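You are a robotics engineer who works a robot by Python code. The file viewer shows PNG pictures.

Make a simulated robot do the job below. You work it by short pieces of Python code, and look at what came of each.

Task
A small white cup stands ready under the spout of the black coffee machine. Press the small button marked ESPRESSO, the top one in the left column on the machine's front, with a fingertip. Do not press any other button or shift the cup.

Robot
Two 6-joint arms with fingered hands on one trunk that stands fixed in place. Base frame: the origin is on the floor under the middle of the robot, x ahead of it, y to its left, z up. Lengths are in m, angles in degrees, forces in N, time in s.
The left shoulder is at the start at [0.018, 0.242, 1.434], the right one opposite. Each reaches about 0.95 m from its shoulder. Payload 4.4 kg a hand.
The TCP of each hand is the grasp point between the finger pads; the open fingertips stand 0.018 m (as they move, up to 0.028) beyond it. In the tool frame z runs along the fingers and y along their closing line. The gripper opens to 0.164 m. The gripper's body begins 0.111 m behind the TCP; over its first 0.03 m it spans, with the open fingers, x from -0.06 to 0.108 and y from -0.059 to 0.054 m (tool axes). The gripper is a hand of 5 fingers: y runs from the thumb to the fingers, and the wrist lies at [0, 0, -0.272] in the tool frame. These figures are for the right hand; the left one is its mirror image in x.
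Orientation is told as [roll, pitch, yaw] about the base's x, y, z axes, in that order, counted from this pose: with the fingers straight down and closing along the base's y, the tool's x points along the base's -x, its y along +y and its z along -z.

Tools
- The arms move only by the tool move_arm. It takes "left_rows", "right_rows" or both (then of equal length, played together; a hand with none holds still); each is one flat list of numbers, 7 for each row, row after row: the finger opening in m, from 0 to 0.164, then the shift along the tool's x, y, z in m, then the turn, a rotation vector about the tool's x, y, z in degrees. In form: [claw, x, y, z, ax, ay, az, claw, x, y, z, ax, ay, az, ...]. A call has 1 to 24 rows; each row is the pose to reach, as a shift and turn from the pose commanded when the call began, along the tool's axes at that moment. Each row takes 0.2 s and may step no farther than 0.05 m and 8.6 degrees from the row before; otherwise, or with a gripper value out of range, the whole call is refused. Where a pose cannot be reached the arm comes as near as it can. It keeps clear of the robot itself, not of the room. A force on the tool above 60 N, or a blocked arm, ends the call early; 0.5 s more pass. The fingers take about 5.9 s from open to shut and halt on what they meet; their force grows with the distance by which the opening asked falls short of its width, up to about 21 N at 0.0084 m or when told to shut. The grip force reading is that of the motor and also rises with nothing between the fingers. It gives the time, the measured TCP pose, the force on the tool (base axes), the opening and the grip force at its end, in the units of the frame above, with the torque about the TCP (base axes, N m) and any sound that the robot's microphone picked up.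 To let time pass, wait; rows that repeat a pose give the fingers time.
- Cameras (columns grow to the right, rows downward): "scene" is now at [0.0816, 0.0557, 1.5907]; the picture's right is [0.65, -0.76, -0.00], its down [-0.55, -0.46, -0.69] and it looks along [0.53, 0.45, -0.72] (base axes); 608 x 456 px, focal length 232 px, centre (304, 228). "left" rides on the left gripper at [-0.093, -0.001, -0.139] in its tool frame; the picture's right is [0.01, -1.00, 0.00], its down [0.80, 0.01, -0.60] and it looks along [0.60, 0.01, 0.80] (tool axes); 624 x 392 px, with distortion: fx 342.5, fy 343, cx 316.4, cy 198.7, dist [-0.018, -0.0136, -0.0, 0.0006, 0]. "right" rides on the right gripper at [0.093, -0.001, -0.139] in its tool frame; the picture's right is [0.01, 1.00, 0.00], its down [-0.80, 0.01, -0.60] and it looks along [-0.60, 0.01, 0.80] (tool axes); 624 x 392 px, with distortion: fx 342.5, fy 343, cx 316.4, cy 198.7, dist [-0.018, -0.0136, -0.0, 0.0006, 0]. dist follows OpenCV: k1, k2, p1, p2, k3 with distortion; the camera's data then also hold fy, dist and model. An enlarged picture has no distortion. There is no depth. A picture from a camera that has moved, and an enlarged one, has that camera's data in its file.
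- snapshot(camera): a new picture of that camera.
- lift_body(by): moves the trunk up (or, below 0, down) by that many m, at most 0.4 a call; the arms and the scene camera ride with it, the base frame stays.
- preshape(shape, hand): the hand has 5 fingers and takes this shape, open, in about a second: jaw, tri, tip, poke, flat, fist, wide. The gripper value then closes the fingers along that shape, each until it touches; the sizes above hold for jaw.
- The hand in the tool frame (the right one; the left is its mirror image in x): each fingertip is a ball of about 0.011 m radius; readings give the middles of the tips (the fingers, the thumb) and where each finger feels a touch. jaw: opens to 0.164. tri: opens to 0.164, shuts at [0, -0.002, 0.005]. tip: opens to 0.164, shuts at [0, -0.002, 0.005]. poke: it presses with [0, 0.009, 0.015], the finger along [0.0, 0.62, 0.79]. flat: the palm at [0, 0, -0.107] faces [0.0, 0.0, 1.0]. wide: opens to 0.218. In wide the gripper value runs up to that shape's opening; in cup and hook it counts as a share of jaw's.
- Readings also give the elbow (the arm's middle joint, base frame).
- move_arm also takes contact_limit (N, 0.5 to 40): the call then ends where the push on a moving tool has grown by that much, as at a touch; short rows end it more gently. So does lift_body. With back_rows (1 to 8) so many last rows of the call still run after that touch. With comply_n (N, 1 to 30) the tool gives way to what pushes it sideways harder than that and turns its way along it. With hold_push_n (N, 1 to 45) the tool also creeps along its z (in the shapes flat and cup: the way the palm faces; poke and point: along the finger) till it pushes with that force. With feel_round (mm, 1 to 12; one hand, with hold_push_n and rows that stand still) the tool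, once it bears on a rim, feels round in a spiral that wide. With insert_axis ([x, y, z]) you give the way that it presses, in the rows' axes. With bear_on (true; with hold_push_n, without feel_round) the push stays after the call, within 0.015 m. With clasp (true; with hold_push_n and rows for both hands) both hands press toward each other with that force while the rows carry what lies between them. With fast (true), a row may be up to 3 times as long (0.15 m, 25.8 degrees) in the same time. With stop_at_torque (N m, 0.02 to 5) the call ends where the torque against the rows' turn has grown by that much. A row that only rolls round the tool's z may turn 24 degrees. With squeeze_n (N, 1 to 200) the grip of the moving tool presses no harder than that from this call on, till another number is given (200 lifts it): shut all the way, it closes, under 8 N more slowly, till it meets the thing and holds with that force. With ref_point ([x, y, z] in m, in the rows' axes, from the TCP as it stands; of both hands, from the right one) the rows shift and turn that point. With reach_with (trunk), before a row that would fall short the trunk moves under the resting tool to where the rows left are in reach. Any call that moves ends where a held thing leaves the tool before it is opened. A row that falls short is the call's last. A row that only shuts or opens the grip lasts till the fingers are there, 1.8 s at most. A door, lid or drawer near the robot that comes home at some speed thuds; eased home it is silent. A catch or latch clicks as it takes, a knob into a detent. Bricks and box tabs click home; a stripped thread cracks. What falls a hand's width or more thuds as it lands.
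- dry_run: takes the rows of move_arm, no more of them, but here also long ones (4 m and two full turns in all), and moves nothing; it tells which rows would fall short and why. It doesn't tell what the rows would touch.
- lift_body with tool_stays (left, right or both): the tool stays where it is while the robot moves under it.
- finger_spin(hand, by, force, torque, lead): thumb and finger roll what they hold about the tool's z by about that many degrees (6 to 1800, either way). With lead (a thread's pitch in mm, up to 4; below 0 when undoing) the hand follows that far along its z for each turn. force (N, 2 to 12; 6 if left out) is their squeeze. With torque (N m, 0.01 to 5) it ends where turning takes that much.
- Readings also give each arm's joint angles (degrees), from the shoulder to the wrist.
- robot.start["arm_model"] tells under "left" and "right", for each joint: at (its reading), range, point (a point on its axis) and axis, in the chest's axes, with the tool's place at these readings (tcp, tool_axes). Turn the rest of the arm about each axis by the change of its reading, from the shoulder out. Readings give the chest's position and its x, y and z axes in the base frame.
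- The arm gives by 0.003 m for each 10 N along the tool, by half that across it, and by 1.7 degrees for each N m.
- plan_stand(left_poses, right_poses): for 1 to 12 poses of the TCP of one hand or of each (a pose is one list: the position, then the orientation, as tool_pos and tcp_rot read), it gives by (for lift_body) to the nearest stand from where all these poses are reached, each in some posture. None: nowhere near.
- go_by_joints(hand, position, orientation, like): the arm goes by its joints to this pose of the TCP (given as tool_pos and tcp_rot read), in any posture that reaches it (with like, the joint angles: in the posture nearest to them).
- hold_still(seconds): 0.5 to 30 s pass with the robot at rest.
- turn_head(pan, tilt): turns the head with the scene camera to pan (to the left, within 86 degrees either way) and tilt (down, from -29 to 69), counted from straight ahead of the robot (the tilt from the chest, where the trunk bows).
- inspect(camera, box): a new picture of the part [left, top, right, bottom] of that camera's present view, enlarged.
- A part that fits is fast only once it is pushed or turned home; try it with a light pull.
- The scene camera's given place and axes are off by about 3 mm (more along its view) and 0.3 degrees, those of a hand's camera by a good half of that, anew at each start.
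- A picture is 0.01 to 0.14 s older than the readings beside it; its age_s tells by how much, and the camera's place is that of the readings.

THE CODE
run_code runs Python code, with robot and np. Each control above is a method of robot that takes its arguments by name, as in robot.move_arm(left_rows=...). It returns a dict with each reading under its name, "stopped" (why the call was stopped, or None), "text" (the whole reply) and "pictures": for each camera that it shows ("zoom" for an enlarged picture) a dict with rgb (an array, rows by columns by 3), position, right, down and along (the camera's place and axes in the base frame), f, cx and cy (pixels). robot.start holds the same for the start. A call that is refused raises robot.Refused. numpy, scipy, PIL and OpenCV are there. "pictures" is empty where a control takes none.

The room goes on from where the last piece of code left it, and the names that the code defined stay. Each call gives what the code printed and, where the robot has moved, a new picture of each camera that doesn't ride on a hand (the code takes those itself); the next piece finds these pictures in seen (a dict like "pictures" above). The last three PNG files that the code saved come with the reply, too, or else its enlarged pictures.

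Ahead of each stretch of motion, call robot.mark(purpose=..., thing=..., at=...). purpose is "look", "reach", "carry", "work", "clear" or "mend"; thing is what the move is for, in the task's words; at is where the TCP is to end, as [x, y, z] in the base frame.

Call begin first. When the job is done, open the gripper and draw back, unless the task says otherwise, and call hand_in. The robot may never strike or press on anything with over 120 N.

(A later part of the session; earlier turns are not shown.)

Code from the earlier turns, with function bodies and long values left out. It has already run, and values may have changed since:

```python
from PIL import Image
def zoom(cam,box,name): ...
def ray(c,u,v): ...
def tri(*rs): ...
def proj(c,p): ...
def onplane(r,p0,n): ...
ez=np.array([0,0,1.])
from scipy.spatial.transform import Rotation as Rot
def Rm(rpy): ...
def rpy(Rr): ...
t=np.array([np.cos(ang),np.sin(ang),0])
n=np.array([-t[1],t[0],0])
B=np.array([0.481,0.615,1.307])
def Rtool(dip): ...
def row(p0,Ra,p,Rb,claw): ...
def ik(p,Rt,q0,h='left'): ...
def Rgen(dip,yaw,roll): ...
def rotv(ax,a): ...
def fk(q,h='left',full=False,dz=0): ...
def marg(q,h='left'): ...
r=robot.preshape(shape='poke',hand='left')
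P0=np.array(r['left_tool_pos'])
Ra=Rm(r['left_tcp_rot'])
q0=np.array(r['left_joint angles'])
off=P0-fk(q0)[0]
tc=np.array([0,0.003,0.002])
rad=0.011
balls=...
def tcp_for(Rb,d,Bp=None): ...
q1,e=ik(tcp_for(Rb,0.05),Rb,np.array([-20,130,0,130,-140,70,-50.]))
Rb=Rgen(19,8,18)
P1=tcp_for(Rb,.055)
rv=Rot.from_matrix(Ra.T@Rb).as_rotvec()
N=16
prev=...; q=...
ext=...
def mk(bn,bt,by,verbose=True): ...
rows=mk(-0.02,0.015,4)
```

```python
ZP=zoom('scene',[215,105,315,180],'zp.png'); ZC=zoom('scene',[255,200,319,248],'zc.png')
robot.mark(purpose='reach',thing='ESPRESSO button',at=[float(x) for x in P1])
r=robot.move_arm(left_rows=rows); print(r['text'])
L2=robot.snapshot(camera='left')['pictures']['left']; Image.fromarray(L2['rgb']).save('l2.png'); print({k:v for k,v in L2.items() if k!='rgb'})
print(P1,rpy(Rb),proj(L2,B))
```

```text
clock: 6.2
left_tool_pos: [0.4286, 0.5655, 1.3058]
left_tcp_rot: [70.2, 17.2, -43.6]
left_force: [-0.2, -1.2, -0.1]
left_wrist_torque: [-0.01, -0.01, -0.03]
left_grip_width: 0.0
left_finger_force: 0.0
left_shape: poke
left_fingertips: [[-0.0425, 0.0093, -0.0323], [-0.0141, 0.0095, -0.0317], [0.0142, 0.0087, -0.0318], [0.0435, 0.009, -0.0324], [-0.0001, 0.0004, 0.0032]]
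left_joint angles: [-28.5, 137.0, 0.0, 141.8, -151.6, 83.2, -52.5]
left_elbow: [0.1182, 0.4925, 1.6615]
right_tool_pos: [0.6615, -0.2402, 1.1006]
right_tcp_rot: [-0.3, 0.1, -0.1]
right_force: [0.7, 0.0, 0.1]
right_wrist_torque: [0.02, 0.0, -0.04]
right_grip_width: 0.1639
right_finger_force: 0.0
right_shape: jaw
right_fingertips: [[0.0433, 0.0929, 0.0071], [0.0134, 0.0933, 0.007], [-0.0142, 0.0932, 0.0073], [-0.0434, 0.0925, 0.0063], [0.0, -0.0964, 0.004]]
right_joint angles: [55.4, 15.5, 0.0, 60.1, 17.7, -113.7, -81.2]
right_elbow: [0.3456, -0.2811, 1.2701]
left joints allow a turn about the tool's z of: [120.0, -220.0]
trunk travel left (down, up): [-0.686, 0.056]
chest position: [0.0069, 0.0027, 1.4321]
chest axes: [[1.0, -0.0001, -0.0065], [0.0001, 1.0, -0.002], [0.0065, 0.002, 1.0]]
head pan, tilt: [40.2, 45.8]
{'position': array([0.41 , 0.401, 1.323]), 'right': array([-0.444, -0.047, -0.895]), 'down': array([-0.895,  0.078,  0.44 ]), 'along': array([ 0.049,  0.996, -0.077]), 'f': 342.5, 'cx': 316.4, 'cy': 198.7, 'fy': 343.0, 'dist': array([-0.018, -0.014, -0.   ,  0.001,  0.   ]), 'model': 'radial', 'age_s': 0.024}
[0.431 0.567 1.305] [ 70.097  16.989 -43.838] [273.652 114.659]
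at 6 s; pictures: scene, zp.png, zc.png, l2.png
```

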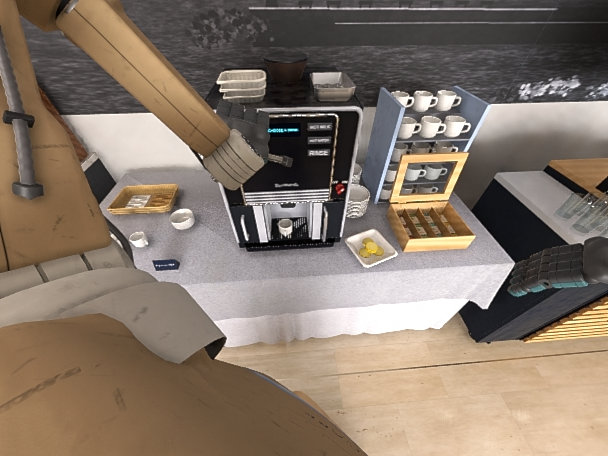

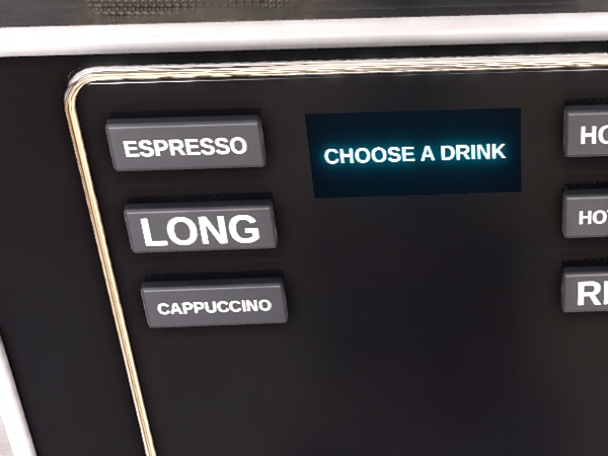

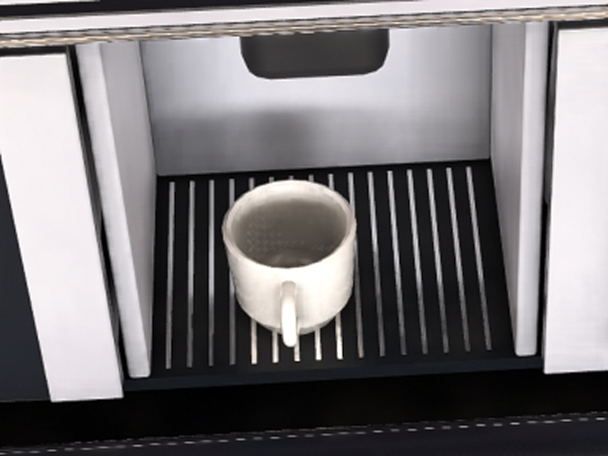

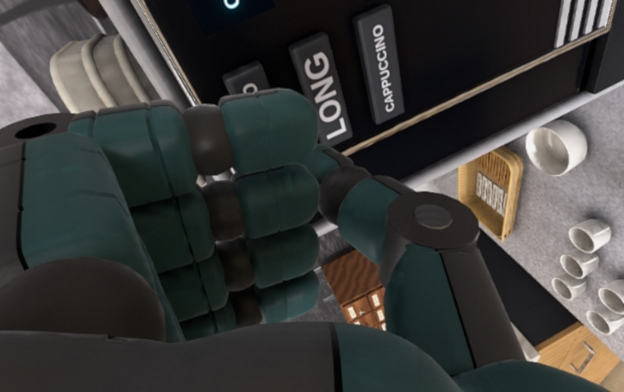

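```python
ZL=zoom('left',[190,0,430,150],'zl.png'); print({k:v for k,v in ZL.items() if k!='rgb'})
Image.fromarray(ZL['rgb']).resize((1248,2*ZL['rgb'].shape[0]),Image.BICUBIC).save('zl.png')
Image.fromarray(ZP['rgb'][90:350,80:380]).resize((1200,1040),Image.BICUBIC).save('zp2.png')
```

```text
{'position': array([0.41 , 0.401, 1.323]), 'right': array([-0.444, -0.047, -0.895]), 'down': array([-0.895,  0.078,  0.44 ]), 'along': array([ 0.049,  0.996, -0.077]), 'f': 873.5, 'cx': 328.9, 'cy': 512.3, 'age_s': 0.024}
at 6 s; pictures: zl.png, zp2.png
```

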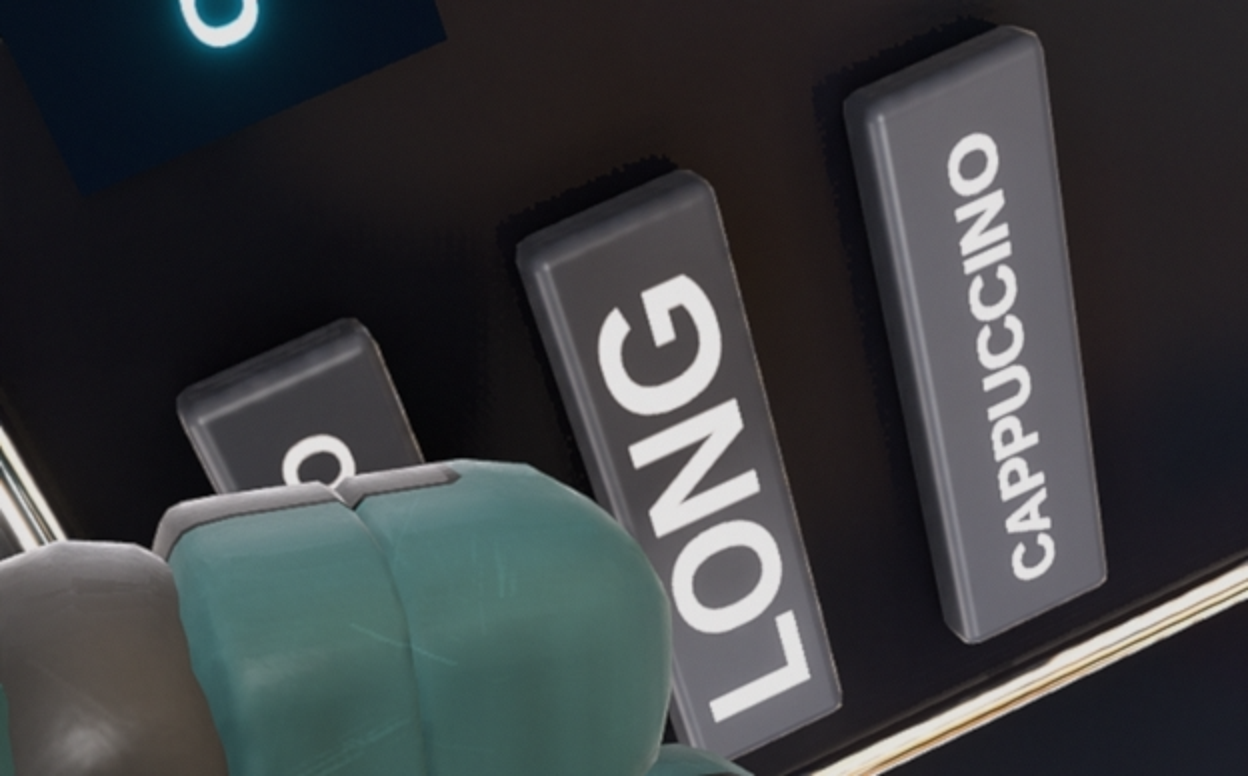

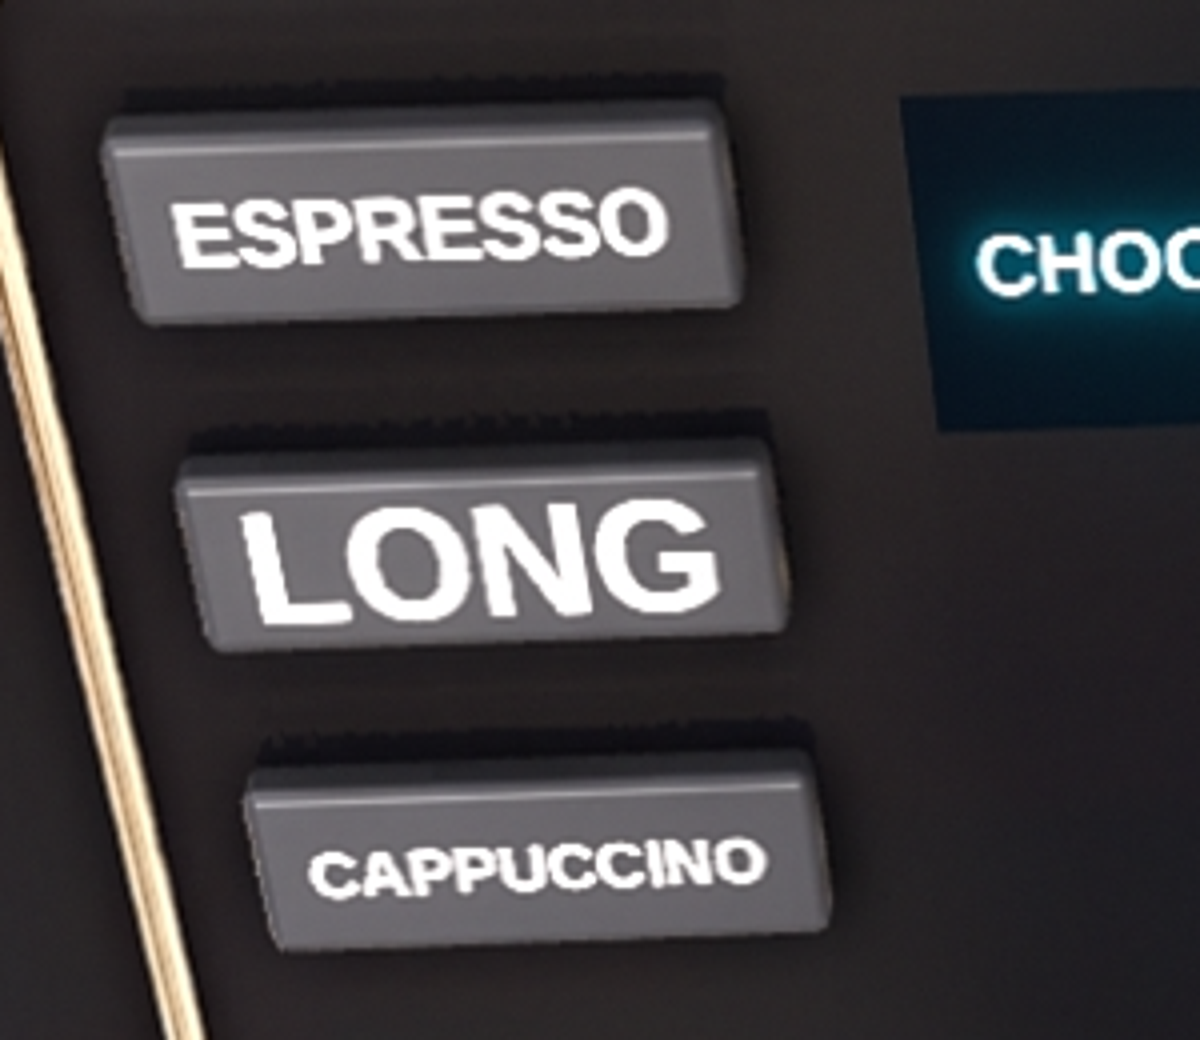

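```python
np.set_printoptions(precision=4,suppress=True)
rs=lambda u,v: ray(ZP,80+u/4,90+v/4)
rl=lambda u,v: ray(ZL,u/2,v/2)
loc=lambda p: np.array([(p-B)@n,(p-B)@t,p[2]-B[2]])
pairs={'espO':((636,221),(319,465)),'longO':((408,564),(727,583)),'Lcorner':((262,625),(809,677)),'capO':((741,861),(973,164)),'capC':((335,875),(1033,558)),'dispTL':((901,98),(86,197)),'dispBL':((939,433),(447,39))}
pts={}
for k,(a,b) in pairs.items():
    p,e=tri(rs(*a),rl(*b)); pts[k]=p; print(k,loc(p),np.round(e,4), loc(onplane(rs(*a),p,n)),loc(onplane(rl(*b),p,n)))
face=np.mean([pts[k] for k in ('espO','longO','Lcorner','capO','capC')],0)
cs=onplane(rs(421,229),face,n); print('centre scene',loc(cs))
dl=np.mean([onplane(rl(*pairs[k][1]),face,n)-onplane(rs(*pairs[k][0]),face,n) for k in ('espO','longO','Lcorner')],0)
print('centre left',loc(cs+dl))
Pn=np.array(r['left_tool_pos']); Rn=Rm(r['left_tcp_rot']); print('thumb',loc(Pn+Rn@np.array(r['left_fingertips'][4])))
```

```text
espO [-0.0162  0.0281  0.0076] [0.0002 0.0002] [-0.0162  0.0279  0.0074] [-0.0162  0.0282  0.0077]
longO [-0.0182 -0.005  -0.0314] [0.0004 0.0004] [-0.0182 -0.0052 -0.0318] [-0.0182 -0.0047 -0.0311]
Lcorner [-0.016  -0.0242 -0.0392] [0.0007 0.0007] [-0.016  -0.0244 -0.0399] [-0.016  -0.0237 -0.0386]
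capO [-0.0176  0.0289 -0.0716] [0.0006 0.0006] [-0.0176  0.0287 -0.0722] [-0.0176  0.0291 -0.0709]
capC [-0.0166 -0.0218 -0.072 ] [0.0005 0.0005] [-0.0166 -0.0219 -0.0727] [-0.0166 -0.0216 -0.0714]
dispTL [-0.0086  0.059   0.0173] [0.0002 0.0002] [-0.0086  0.0592  0.0174] [-0.0086  0.0588  0.0172]
dispBL [-0.0105  0.0591 -0.0214] [0.0001 0.0001] [-0.0105  0.0591 -0.0214] [-0.0105  0.0592 -0.0213]
centre scene [-0.0169  0.0034  0.0076]
centre left [-0.0169  0.0039  0.0083]
thumb [-0.0689 -0.0013 -0.0019]
at 6 s; pictures: none, as the robot has not moved
```

```python
B2=cs+0.7*dl; th=np.array(r['left_fingertips'][4])
Pc=B2-n*rad-Rn@th; g0=(Pc-Pn)@n; lat=(Pc-Pn)-g0*n; print(B2,g0,lat)
rows=[]
for g,w in [(36,.2),(30,.45),(24,.7),(18,.88),(12,.98),(7,1),(4,1),(2,1),(0,1),(-2,1),(-4,1),(-6,1),(-8,1),(-10,1),(-12,1),(-2,1),(18,1),(36,1)]:
    rows+=row(Pn,Rn,Pn+lat*w+n*(g0-g/1000),Rn,0.0)
rows=[float(x) for x in rows]
d=robot.dry_run(left_rows=rows); print(d['text'])
if 'every row is in reach' in d['text']:
    robot.mark(purpose='work',thing='ESPRESSO button',at=[float(x) for x in Pc+n*0.004])
    r=robot.move_arm(left_rows=rows,contact_limit=8,back_rows=3); print(r['text'])
    L3=robot.snapshot(camera='left')['pictures']['left']; Image.fromarray(L3['rgb']).save('l3.png')
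    zoom('scene',[215,100,355,205],'z8.png'); ZC2=zoom('scene',[255,200,319,248],'zc2.png')
```

```text
[0.4715 0.6005 1.3151] 0.04101218679667767 [ 0.0035 -0.0036  0.01  ]
every row is in reach
left fingertips at the last pose, as now bent (base frame): [[0.451, 0.514, 1.322], [0.431, 0.533, 1.33], [0.411, 0.551, 1.338], [0.391, 0.571, 1.347], [0.438, 0.568, 1.315]]
clock: 11.2
left_tool_pos: [0.4266, 0.5561, 1.3157]
left_tcp_rot: [70.2, 17.1, -43.7]
left_force: [-0.8, 0.1, -0.2]
left_wrist_torque: [-0.01, 0.01, 0.03]
left_grip_width: 0.0
left_finger_force: 0.1
left_shape: poke
left_fingertips: [[-0.0425, 0.0093, -0.0323], [-0.0141, 0.0095, -0.0317], [0.0142, 0.0087, -0.0318], [0.0435, 0.009, -0.0324], [-0.0001, 0.0004, 0.0032]]
left_joint angles: [-26.0, 137.4, 0.0, 143.3, -149.8, 83.8, -53.3]
left_elbow: [0.117, 0.4933, 1.6654]
right_tool_pos: [0.6611, -0.2405, 1.1009]
right_tcp_rot: [-0.3, 0.2, -0.1]
right_force: [-0.6, 0.7, 0.7]
right_wrist_torque: [0.01, 0.01, 0.02]
right_grip_width: 0.1639
right_finger_force: 0.1
right_shape: jaw
right_fingertips: [[0.0433, 0.0929, 0.0071], [0.0134, 0.0933, 0.007], [-0.0142, 0.0932, 0.0073], [-0.0434, 0.0925, 0.0063], [0.0, -0.0964, 0.004]]
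right_joint angles: [55.4, 15.5, 0.0, 60.0, 17.6, -113.7, -81.2]
right_elbow: [0.3456, -0.2811, 1.2701]
left joints allow a turn about the tool's z of: [120.0, -220.0]
a touch in row 12; it went on from row 16
trunk travel left (down, up): [-0.686, 0.056]
chest position: [0.0093, 0.0016, 1.4328]
chest axes: [[1.0, 0.0, -0.0068], [0.0, 1.0, -0.0016], [0.0068, 0.0016, 1.0]]
head pan, tilt: [40.2, 45.8]
heard: click
at 11 s; pictures: scene, l3.png, z8.png, zc2.png
```

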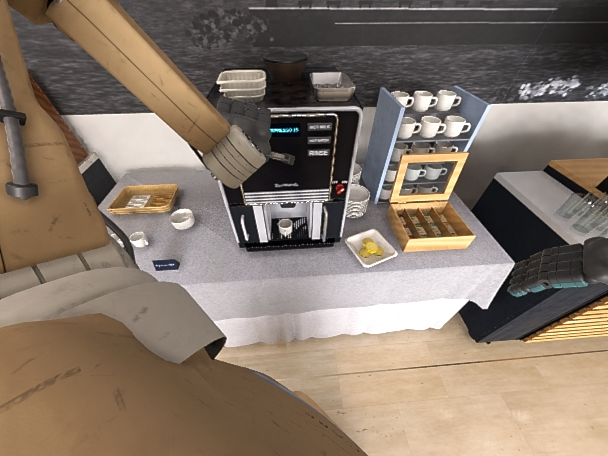

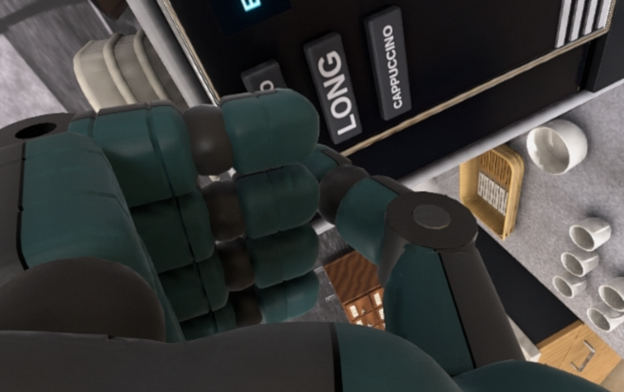

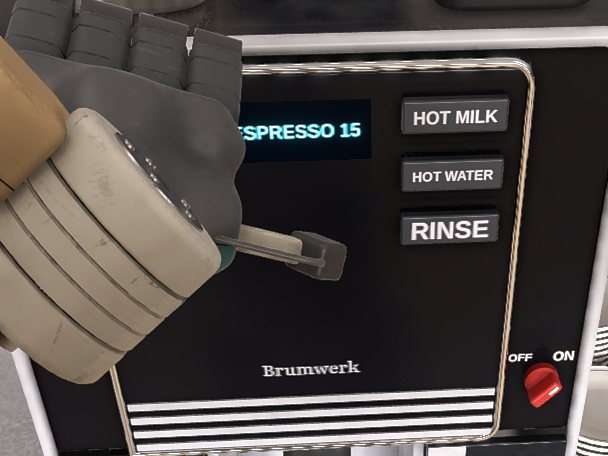

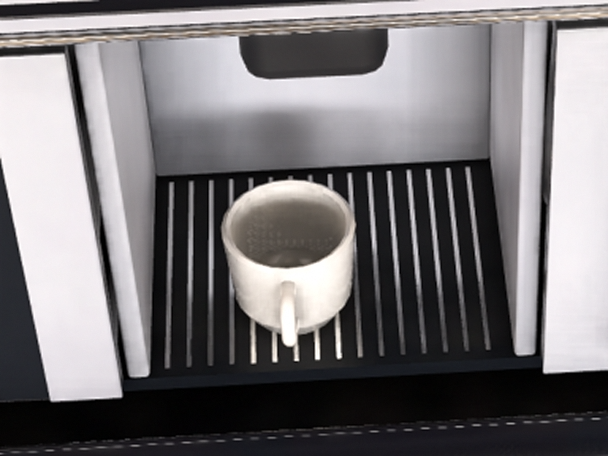

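```python
np.set_printoptions(precision=3,suppress=True)
Pn=np.array(r['left_tool_pos']); Rn=Rm(r['left_tcp_rot']); qn=np.array(r['left_joint angles'])
best=[]
for dip in (45,55,65):
  for yaw in (10,20,30,40):
    for dt in (-0.05,0,0.05):
      for dz in (0,0.05,0.1):
        Re=Rgen(dip,yaw,18); Pe=B2-n*0.18+t*dt+ez*dz
        q,e=ik(Pe,Re,np.array([0,135,0,135,-110,80,-70.]))
        if e<.001 and marg(q)>2: best.append((np.degrees(Rot.from_matrix(Rn.T@Re).magnitude()).round(),dip,yaw,dt,dz,q.round(0)))
for b in sorted(best,key=lambda b:b[0]): print(b)
```

```text
(np.float64(29.0), 45, 20, 0, 0.1, array([ 18., 139.,   0., 139., -86.,  83., -86.]))
(np.float64(36.0), 55, 10, 0.05, 0.05, array([  9., 144.,   0., 136., -80.,  65., -94.]))
(np.float64(38.0), 55, 20, 0, 0, array([ 13., 114.,   0., 141., -96.,  95., -82.]))
(np.float64(38.0), 55, 20, 0, 0.05, array([ 24., 110.,   0., 137., -91., 104., -88.]))
(np.float64(38.0), 55, 20, 0, 0.1, array([ 24., 126.,   0., 132., -81.,  93., -94.]))
(np.float64(41.0), 45, 40, -0.05, 0.05, array([  4., 142.,   0., 137., -86.,  85., -67.]))
(np.float64(41.0), 45, 40, -0.05, 0.1, array([ 12., 141.,   0., 133., -81.,  90., -75.]))
(np.float64(42.0), 55, 30, 0, 0.05, array([  7., 143.,   0., 133., -77.,  75., -81.]))
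(np.float64(42.0), 55, 30, 0, 0.1, array([ 12., 145.,   0., 128., -71.,  79., -89.]))
(np.float64(46.0), 65, 10, 0.05, 0, array([  3., 137.,   0., 132., -78.,  64., -99.]))
(np.float64(46.0), 65, 10, 0.05, 0.05, array([   9.,  138.,    0.,  128.,  -71.,   70., -106.]))
(np.float64(46.0), 65, 10, 0.05, 0.1, array([  13.,  142.,    0.,  123.,  -63.,   73., -113.]))
(np.float64(48.0), 55, 40, -0.05, 0.1, array([ 22., 123.,   0., 128., -81., 106., -80.]))
(np.float64(48.0), 65, 20, 0, 0.1, array([ 30., 115.,   0., 125., -78., 104., -98.]))
(np.float64(51.0), 65, 30, 0, 0, array([  7., 126.,   0., 131., -81.,  82., -83.]))
(np.float64(51.0), 65, 30, 0, 0.05, array([ 13., 129.,   0., 127., -75.,  86., -88.]))
(np.float64(51.0), 65, 30, 0, 0.1, array([ 16., 135.,   0., 122., -68.,  87., -95.]))
(np.float64(56.0), 65, 40, 0, 0, array([ -2., 141.,   0., 127., -72.,  71., -78.]))
(np.float64(56.0), 65, 40, 0, 0.05, array([  5., 141.,   0., 123., -67.,  78., -83.]))
(np.float64(56.0), 65, 40, 0, 0.1, array([  9., 144.,   0., 118., -61.,  82., -90.]))
at 11 s; pictures: none, as the robot has not moved
```

```python
Re=Rgen(48,20,18); Pe=B2-n*0.18+ez*0.09
rv=Rot.from_matrix(Rn.T@Re).as_rotvec(); N=10
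def mk2(bz,bt,lead):
    rows=[]; cl=[]; qs=[]; q=qn
    for k in range(1,N+1):
        u=k/N; s=0.35*u+0.65*(3*u*u-2*u**3); w=4*s*(1-s)
        p=Pn+(Pe-Pn)*s+w*(bz*ez+bt*t); Rr=Rn@Rot.from_rotvec(rv*(s+lead*w)).as_matrix()
        q,e=ik(p,Rr,q); qs.append((q.round(),round(e,4)))
        cl.append(max(((p+Rr@c-B2)@n+rr) for c,rr in balls+[(tc,rad)]))
        rows+=row(Pn,Rn,p,Rr,0.0)
    return [float(x) for x in rows],np.array(cl),qs
for a in [(0,0,0),(0,-0.02,0.1),(0,-0.03,0.15),(0.01,-0.04,0.2)]:
    rows,cl,qs=mk2(*a); d=robot.dry_run(left_rows=rows); print(a,cl,d['text'].split('\n')[0]); 
    if 'every row is in reach' in d['text'] and cl.max()<-0.04:
        for x in qs: print(x)
        robot.mark(purpose='clear',thing='ESPRESSO button',at=[float(x) for x in Pe])
        r=robot.move_arm(left_rows=rows); print(r['text'])
        zoom('scene',[215,100,355,205],'z9.png'); zoom('scene',[255,200,319,248],'zc3.png')
        break
```

```text
(0, 0, 0) [-0.055 -0.065 -0.078 -0.092 -0.107 -0.115 -0.123 -0.13  -0.136 -0.139] left hand would fall short: row 3, 4, 5, 6 (row 3: joint 3 at its end (1 is at the shoulder); short by 0.015 m and 3.0 degrees; another posture of the arm reaches the last pose; with reach_with the robot looks for a place from which the rows are in reach)
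(0, -0.02, 0.1) [-0.055 -0.065 -0.078 -0.092 -0.102 -0.11  -0.119 -0.128 -0.135 -0.139] left hand would fall short: row 2, 3, 4, 5, 6, 7, 8 (row 2: joint 3 at its end (1 is at the shoulder); short by 0.006 m and 1.0 degrees; another posture of the arm reaches the last pose; with reach_with the robot looks for a place from which the rows are in reach)
(0, -0.03, 0.15) [-0.055 -0.065 -0.078 -0.091 -0.099 -0.108 -0.118 -0.127 -0.134 -0.139] left hand would fall short: row 2, 3, 4, 5, 6, 7, 8, 9 (row 2: joint 3 at its end (1 is at the shoulder); short by 0.009 m and 2.0 degrees; another posture of the arm reaches the last pose; with reach_with the robot looks for a place from which the rows are in reach)
(0.01, -0.04, 0.2) [-0.055 -0.065 -0.078 -0.089 -0.096 -0.106 -0.116 -0.125 -0.134 -0.139] left hand would fall short: row 2, 3, 4, 5, 6, 7, 8, 9 (row 2: joint 3 at its end (1 is at the shoulder); short by 0.015 m and 3.0 degrees; another posture of the arm reaches the last pose; with reach_with the robot looks for a place from which the rows are in reach)
at 11 s; pictures: scene
```

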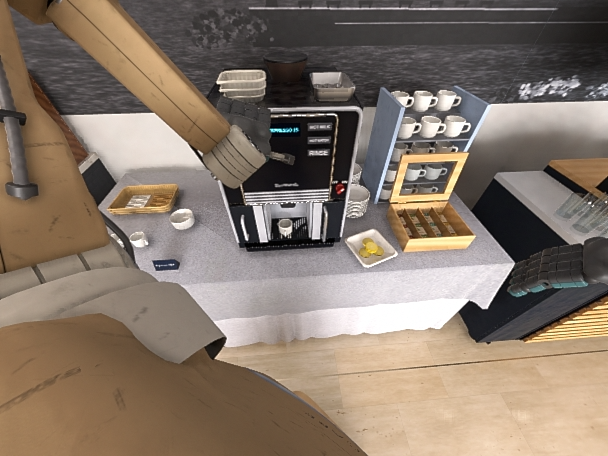

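```python
for a in [(0.02,0,0.1),(0.02,0.01,0.15),(0.025,0.005,0.2),(0.025,0.015,0.2),(0.03,0.02,0.25)]:
    rows,cl,qs=mk2(*a); d=robot.dry_run(left_rows=rows); print(a,cl,d['text'].split('\n')[0]); 
    if 'every row is in reach' in d['text'] and cl.max()<-0.04:
        for x in qs: print(x)
        robot.mark(purpose='clear',thing='ESPRESSO button',at=[float(x) for x in Pe])
        r=robot.move_arm(left_rows=rows); print(r['text'])
        zoom('scene',[215,100,355,205],'z9.png'); zoom('scene',[255,200,319,248],'zc3.png')
        break
```

```text
(0.02, 0, 0.1) [-0.055 -0.065 -0.078 -0.092 -0.102 -0.11  -0.119 -0.128 -0.135 -0.139] left hand would fall short: row 4, 5 (row 4: joint 3 at its end (1 is at the shoulder); short by 0.01 m and 2.0 degrees; another posture of the arm reaches the last pose; with reach_with the robot looks for a place from which the rows are in reach)
(0.02, 0.01, 0.15) [-0.055 -0.065 -0.078 -0.091 -0.099 -0.108 -0.118 -0.127 -0.134 -0.139] every row is in reach
(array([ -23.,  140.,    0.,  142., -143.,   79.,  -54.]), np.float64(0.0))
(array([ -15.,  137.,    0.,  142., -135.,   78.,  -62.]), np.float64(0.0))
(array([  -7.,  136.,    0.,  142., -125.,   78.,  -69.]), np.float64(0.0))
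(array([  -0.,  136.,    0.,  140., -115.,   78.,  -74.]), np.float64(0.0))
(array([   5.,  137.,    0.,  139., -105.,   78.,  -79.]), np.float64(0.0))
(array([  9., 137.,   0., 138., -98.,  78., -83.]), np.float64(0.0))
(array([ 12., 137.,   0., 137., -92.,  80., -85.]), np.float64(0.0))
(array([ 15., 136.,   0., 137., -88.,  82., -86.]), np.float64(0.0))
(array([ 18., 135.,   0., 138., -86.,  84., -87.]), np.float64(0.0))
(array([ 19., 134.,   0., 138., -85.,  86., -87.]), np.float64(0.0))
clock: 14.3
left_tool_pos: [0.3423, 0.4763, 1.404]
left_tcp_rot: [40.4, 11.8, -39.5]
left_force: [-0.1, -0.8, -0.7]
left_wrist_torque: [-0.03, 0.02, 0.04]
left_grip_width: 0.0
left_finger_force: 0.1
left_shape: poke
left_fingertips: [[-0.0425, 0.0093, -0.0323], [-0.0141, 0.0095, -0.0317], [0.0142, 0.0087, -0.0318], [0.0435, 0.009, -0.0324], [-0.0001, 0.0004, 0.0032]]
left_joint angles: [24.4, 126.2, 0.0, 139.7, -87.0, 94.9, -86.5]
left_elbow: [0.0093, 0.5275, 1.6454]
right_tool_pos: [0.6619, -0.2406, 1.101]
right_tcp_rot: [-0.3, 0.1, -0.1]
right_force: [0.8, 0.1, -0.1]
right_wrist_torque: [0.01, 0.04, -0.02]
right_grip_width: 0.1639
right_finger_force: 0.0
right_shape: jaw
right_fingertips: [[0.0433, 0.0929, 0.0071], [0.0134, 0.0933, 0.007], [-0.0142, 0.0932, 0.0073], [-0.0434, 0.0925, 0.0063], [0.0, -0.0964, 0.004]]
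right_joint angles: [55.5, 15.4, 0.0, 59.7, 17.6, -113.5, -81.2]
right_elbow: [0.3461, -0.2821, 1.2717]
left joints allow a turn about the tool's z of: [80.0, -260.0]
trunk travel left (down, up): [-0.686, 0.056]
chest position: [0.0088, 0.0021, 1.4328]
chest axes: [[1.0, 0.0, -0.0065], [0.0, 1.0, -0.002], [0.0065, 0.002, 1.0]]
head pan, tilt: [40.2, 45.8]
at 14 s; pictures: scene, z9.png, zc3.png
```

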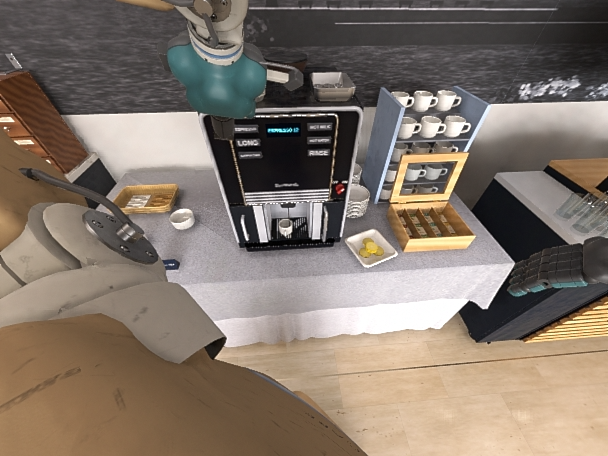

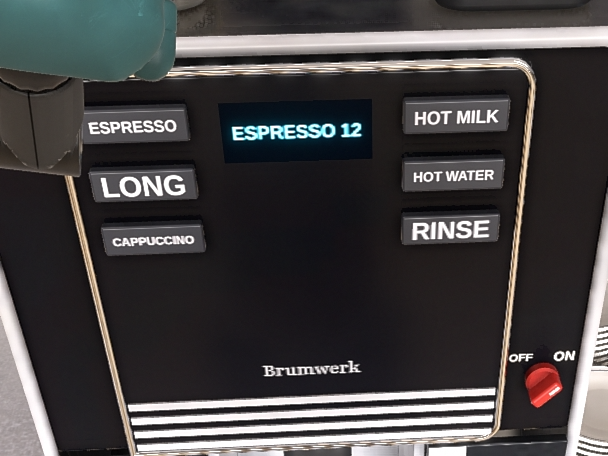

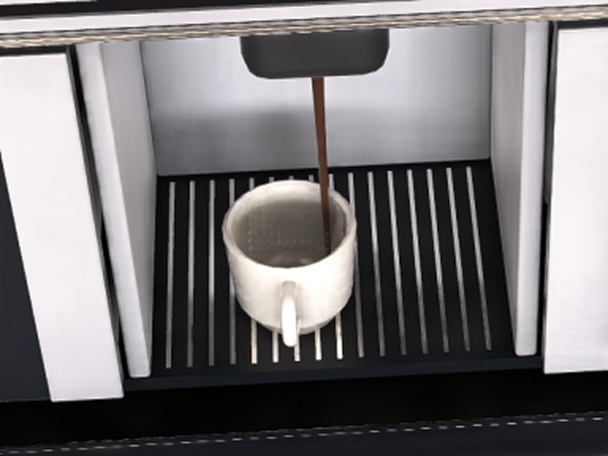

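```python
r=robot.preshape(shape='jaw',hand='left'); print(r['stopped'],r['left_grip_width'],r['left_force'])
r=robot.hold_still(seconds=11); print(r['text'])
zoom('scene',[170,60,390,270],'z10.png'); zoom('scene',[255,200,319,248],'zc4.png')
```

```text
None 0.1622 [-0.1, -0.6, -0.5]
clock: 26.2
left_tool_pos: [0.3417, 0.4769, 1.4041]
left_tcp_rot: [40.4, 11.8, -39.5]
left_force: [-0.7, -0.1, 0.3]
left_mean force: [-0.05, 0.04, 0.07]
left_wrist_torque: [0.01, -0.01, 0.02]
left_grip_width: 0.1639
left_finger_force: 0.1
left_shape: jaw
left_fingertips: [[-0.0427, 0.0937, 0.006], [-0.0136, 0.0935, 0.0059], [0.0134, 0.0937, 0.0056], [0.0426, 0.0941, 0.0062], [0.0, -0.0959, 0.0044]]
left_joint angles: [24.4, 126.0, 0.0, 139.8, -87.1, 95.1, -86.4]
left_elbow: [0.0104, 0.5272, 1.6452]
right_tool_pos: [0.6619, -0.2398, 1.0998]
right_tcp_rot: [-0.3, 0.1, -0.1]
right_force: [-0.2, 0.1, 0.2]
right_mean force: [-0.04, -0.12, 0.03]
right_wrist_torque: [0.04, -0.02, -0.01]
right_grip_width: 0.1639
right_finger_force: 0.2
right_shape: jaw
right_fingertips: [[0.0433, 0.0929, 0.0071], [0.0134, 0.0933, 0.007], [-0.0142, 0.0932, 0.0073], [-0.0434, 0.0925, 0.0063], [0.0, -0.0964, 0.004]]
right_joint angles: [55.5, 15.4, 0.0, 59.7, 17.6, -113.5, -81.2]
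right_elbow: [0.3461, -0.2821, 1.2717]
trunk travel left (down, up): [-0.686, 0.056]
chest position: [0.0087, 0.0013, 1.4326]
chest axes: [[1.0, 0.0, -0.0064], [0.0, 1.0, -0.0016], [0.0064, 0.0016, 1.0]]
head pan, tilt: [40.2, 45.8]
at 26 s; pictures: scene, z10.png, zc4.png
```

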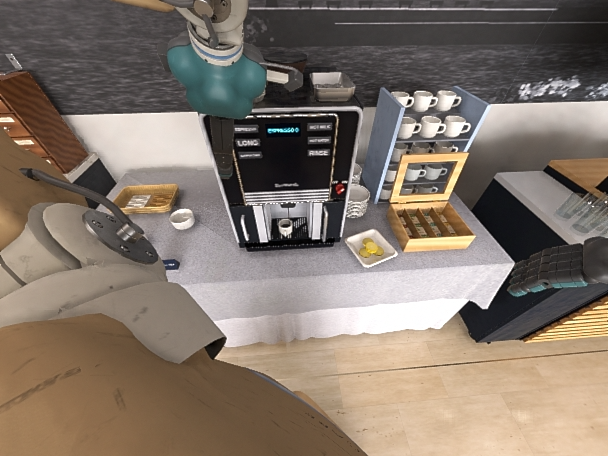

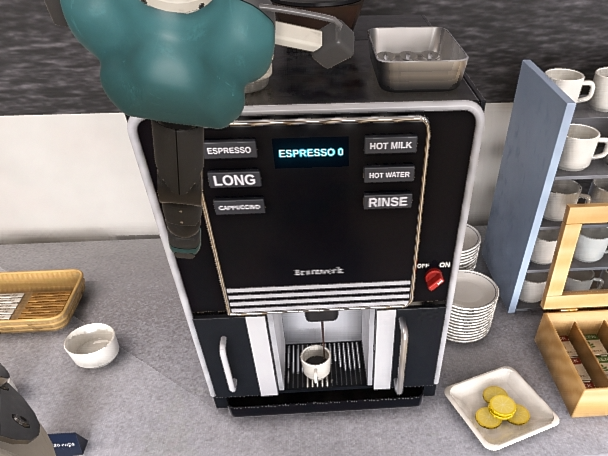

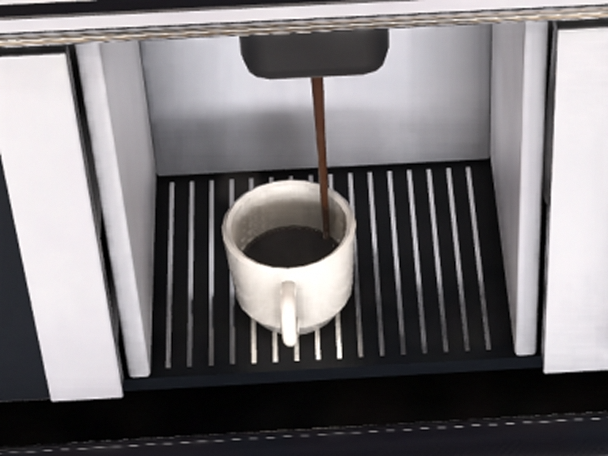

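```python
r=robot.hold_still(seconds=1.5); print(r['text'].split('\n')[-2:])
zoom('scene',[170,60,390,270],'z11.png'); zoom('scene',[255,200,319,248],'zc5.png')
```

```text
['chest axes: [[1.0, 0.0, -0.0064], [0.0, 1.0, -0.0016], [0.0064, 0.0016, 1.0]]', 'head pan, tilt: [40.2, 45.8]']
at 28 s; pictures: scene, z11.png, zc5.png
```

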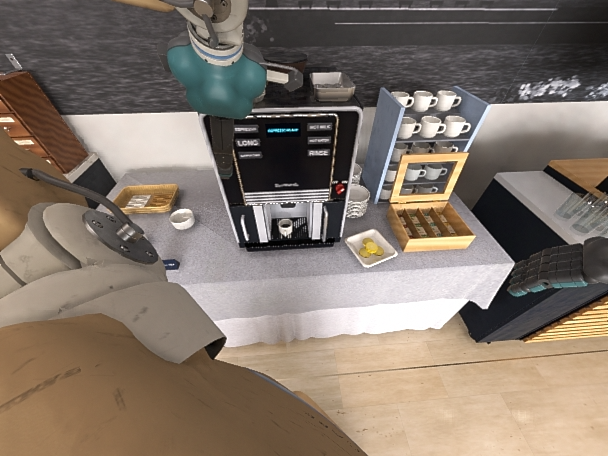

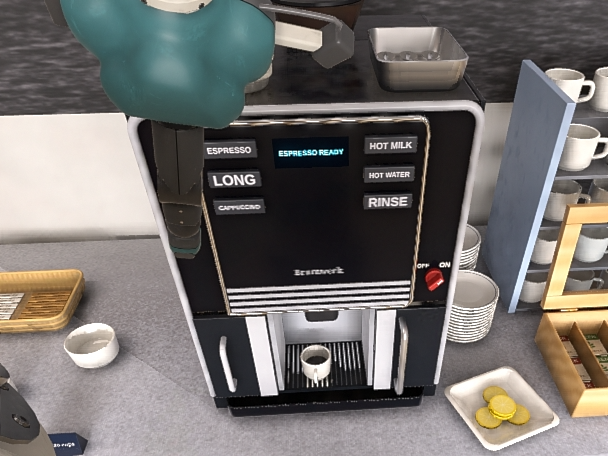

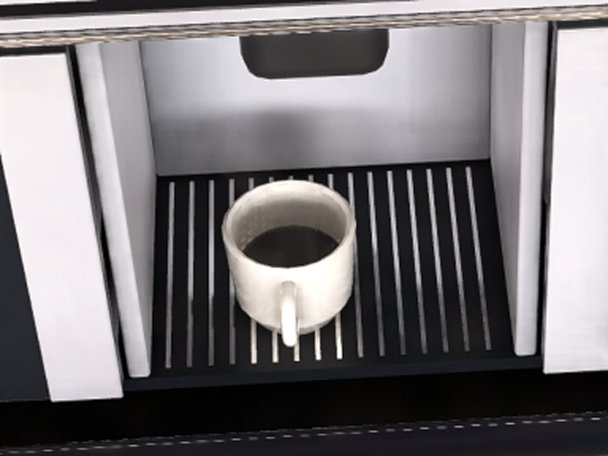

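Request:
hand_in()

```text
Handed in.
```

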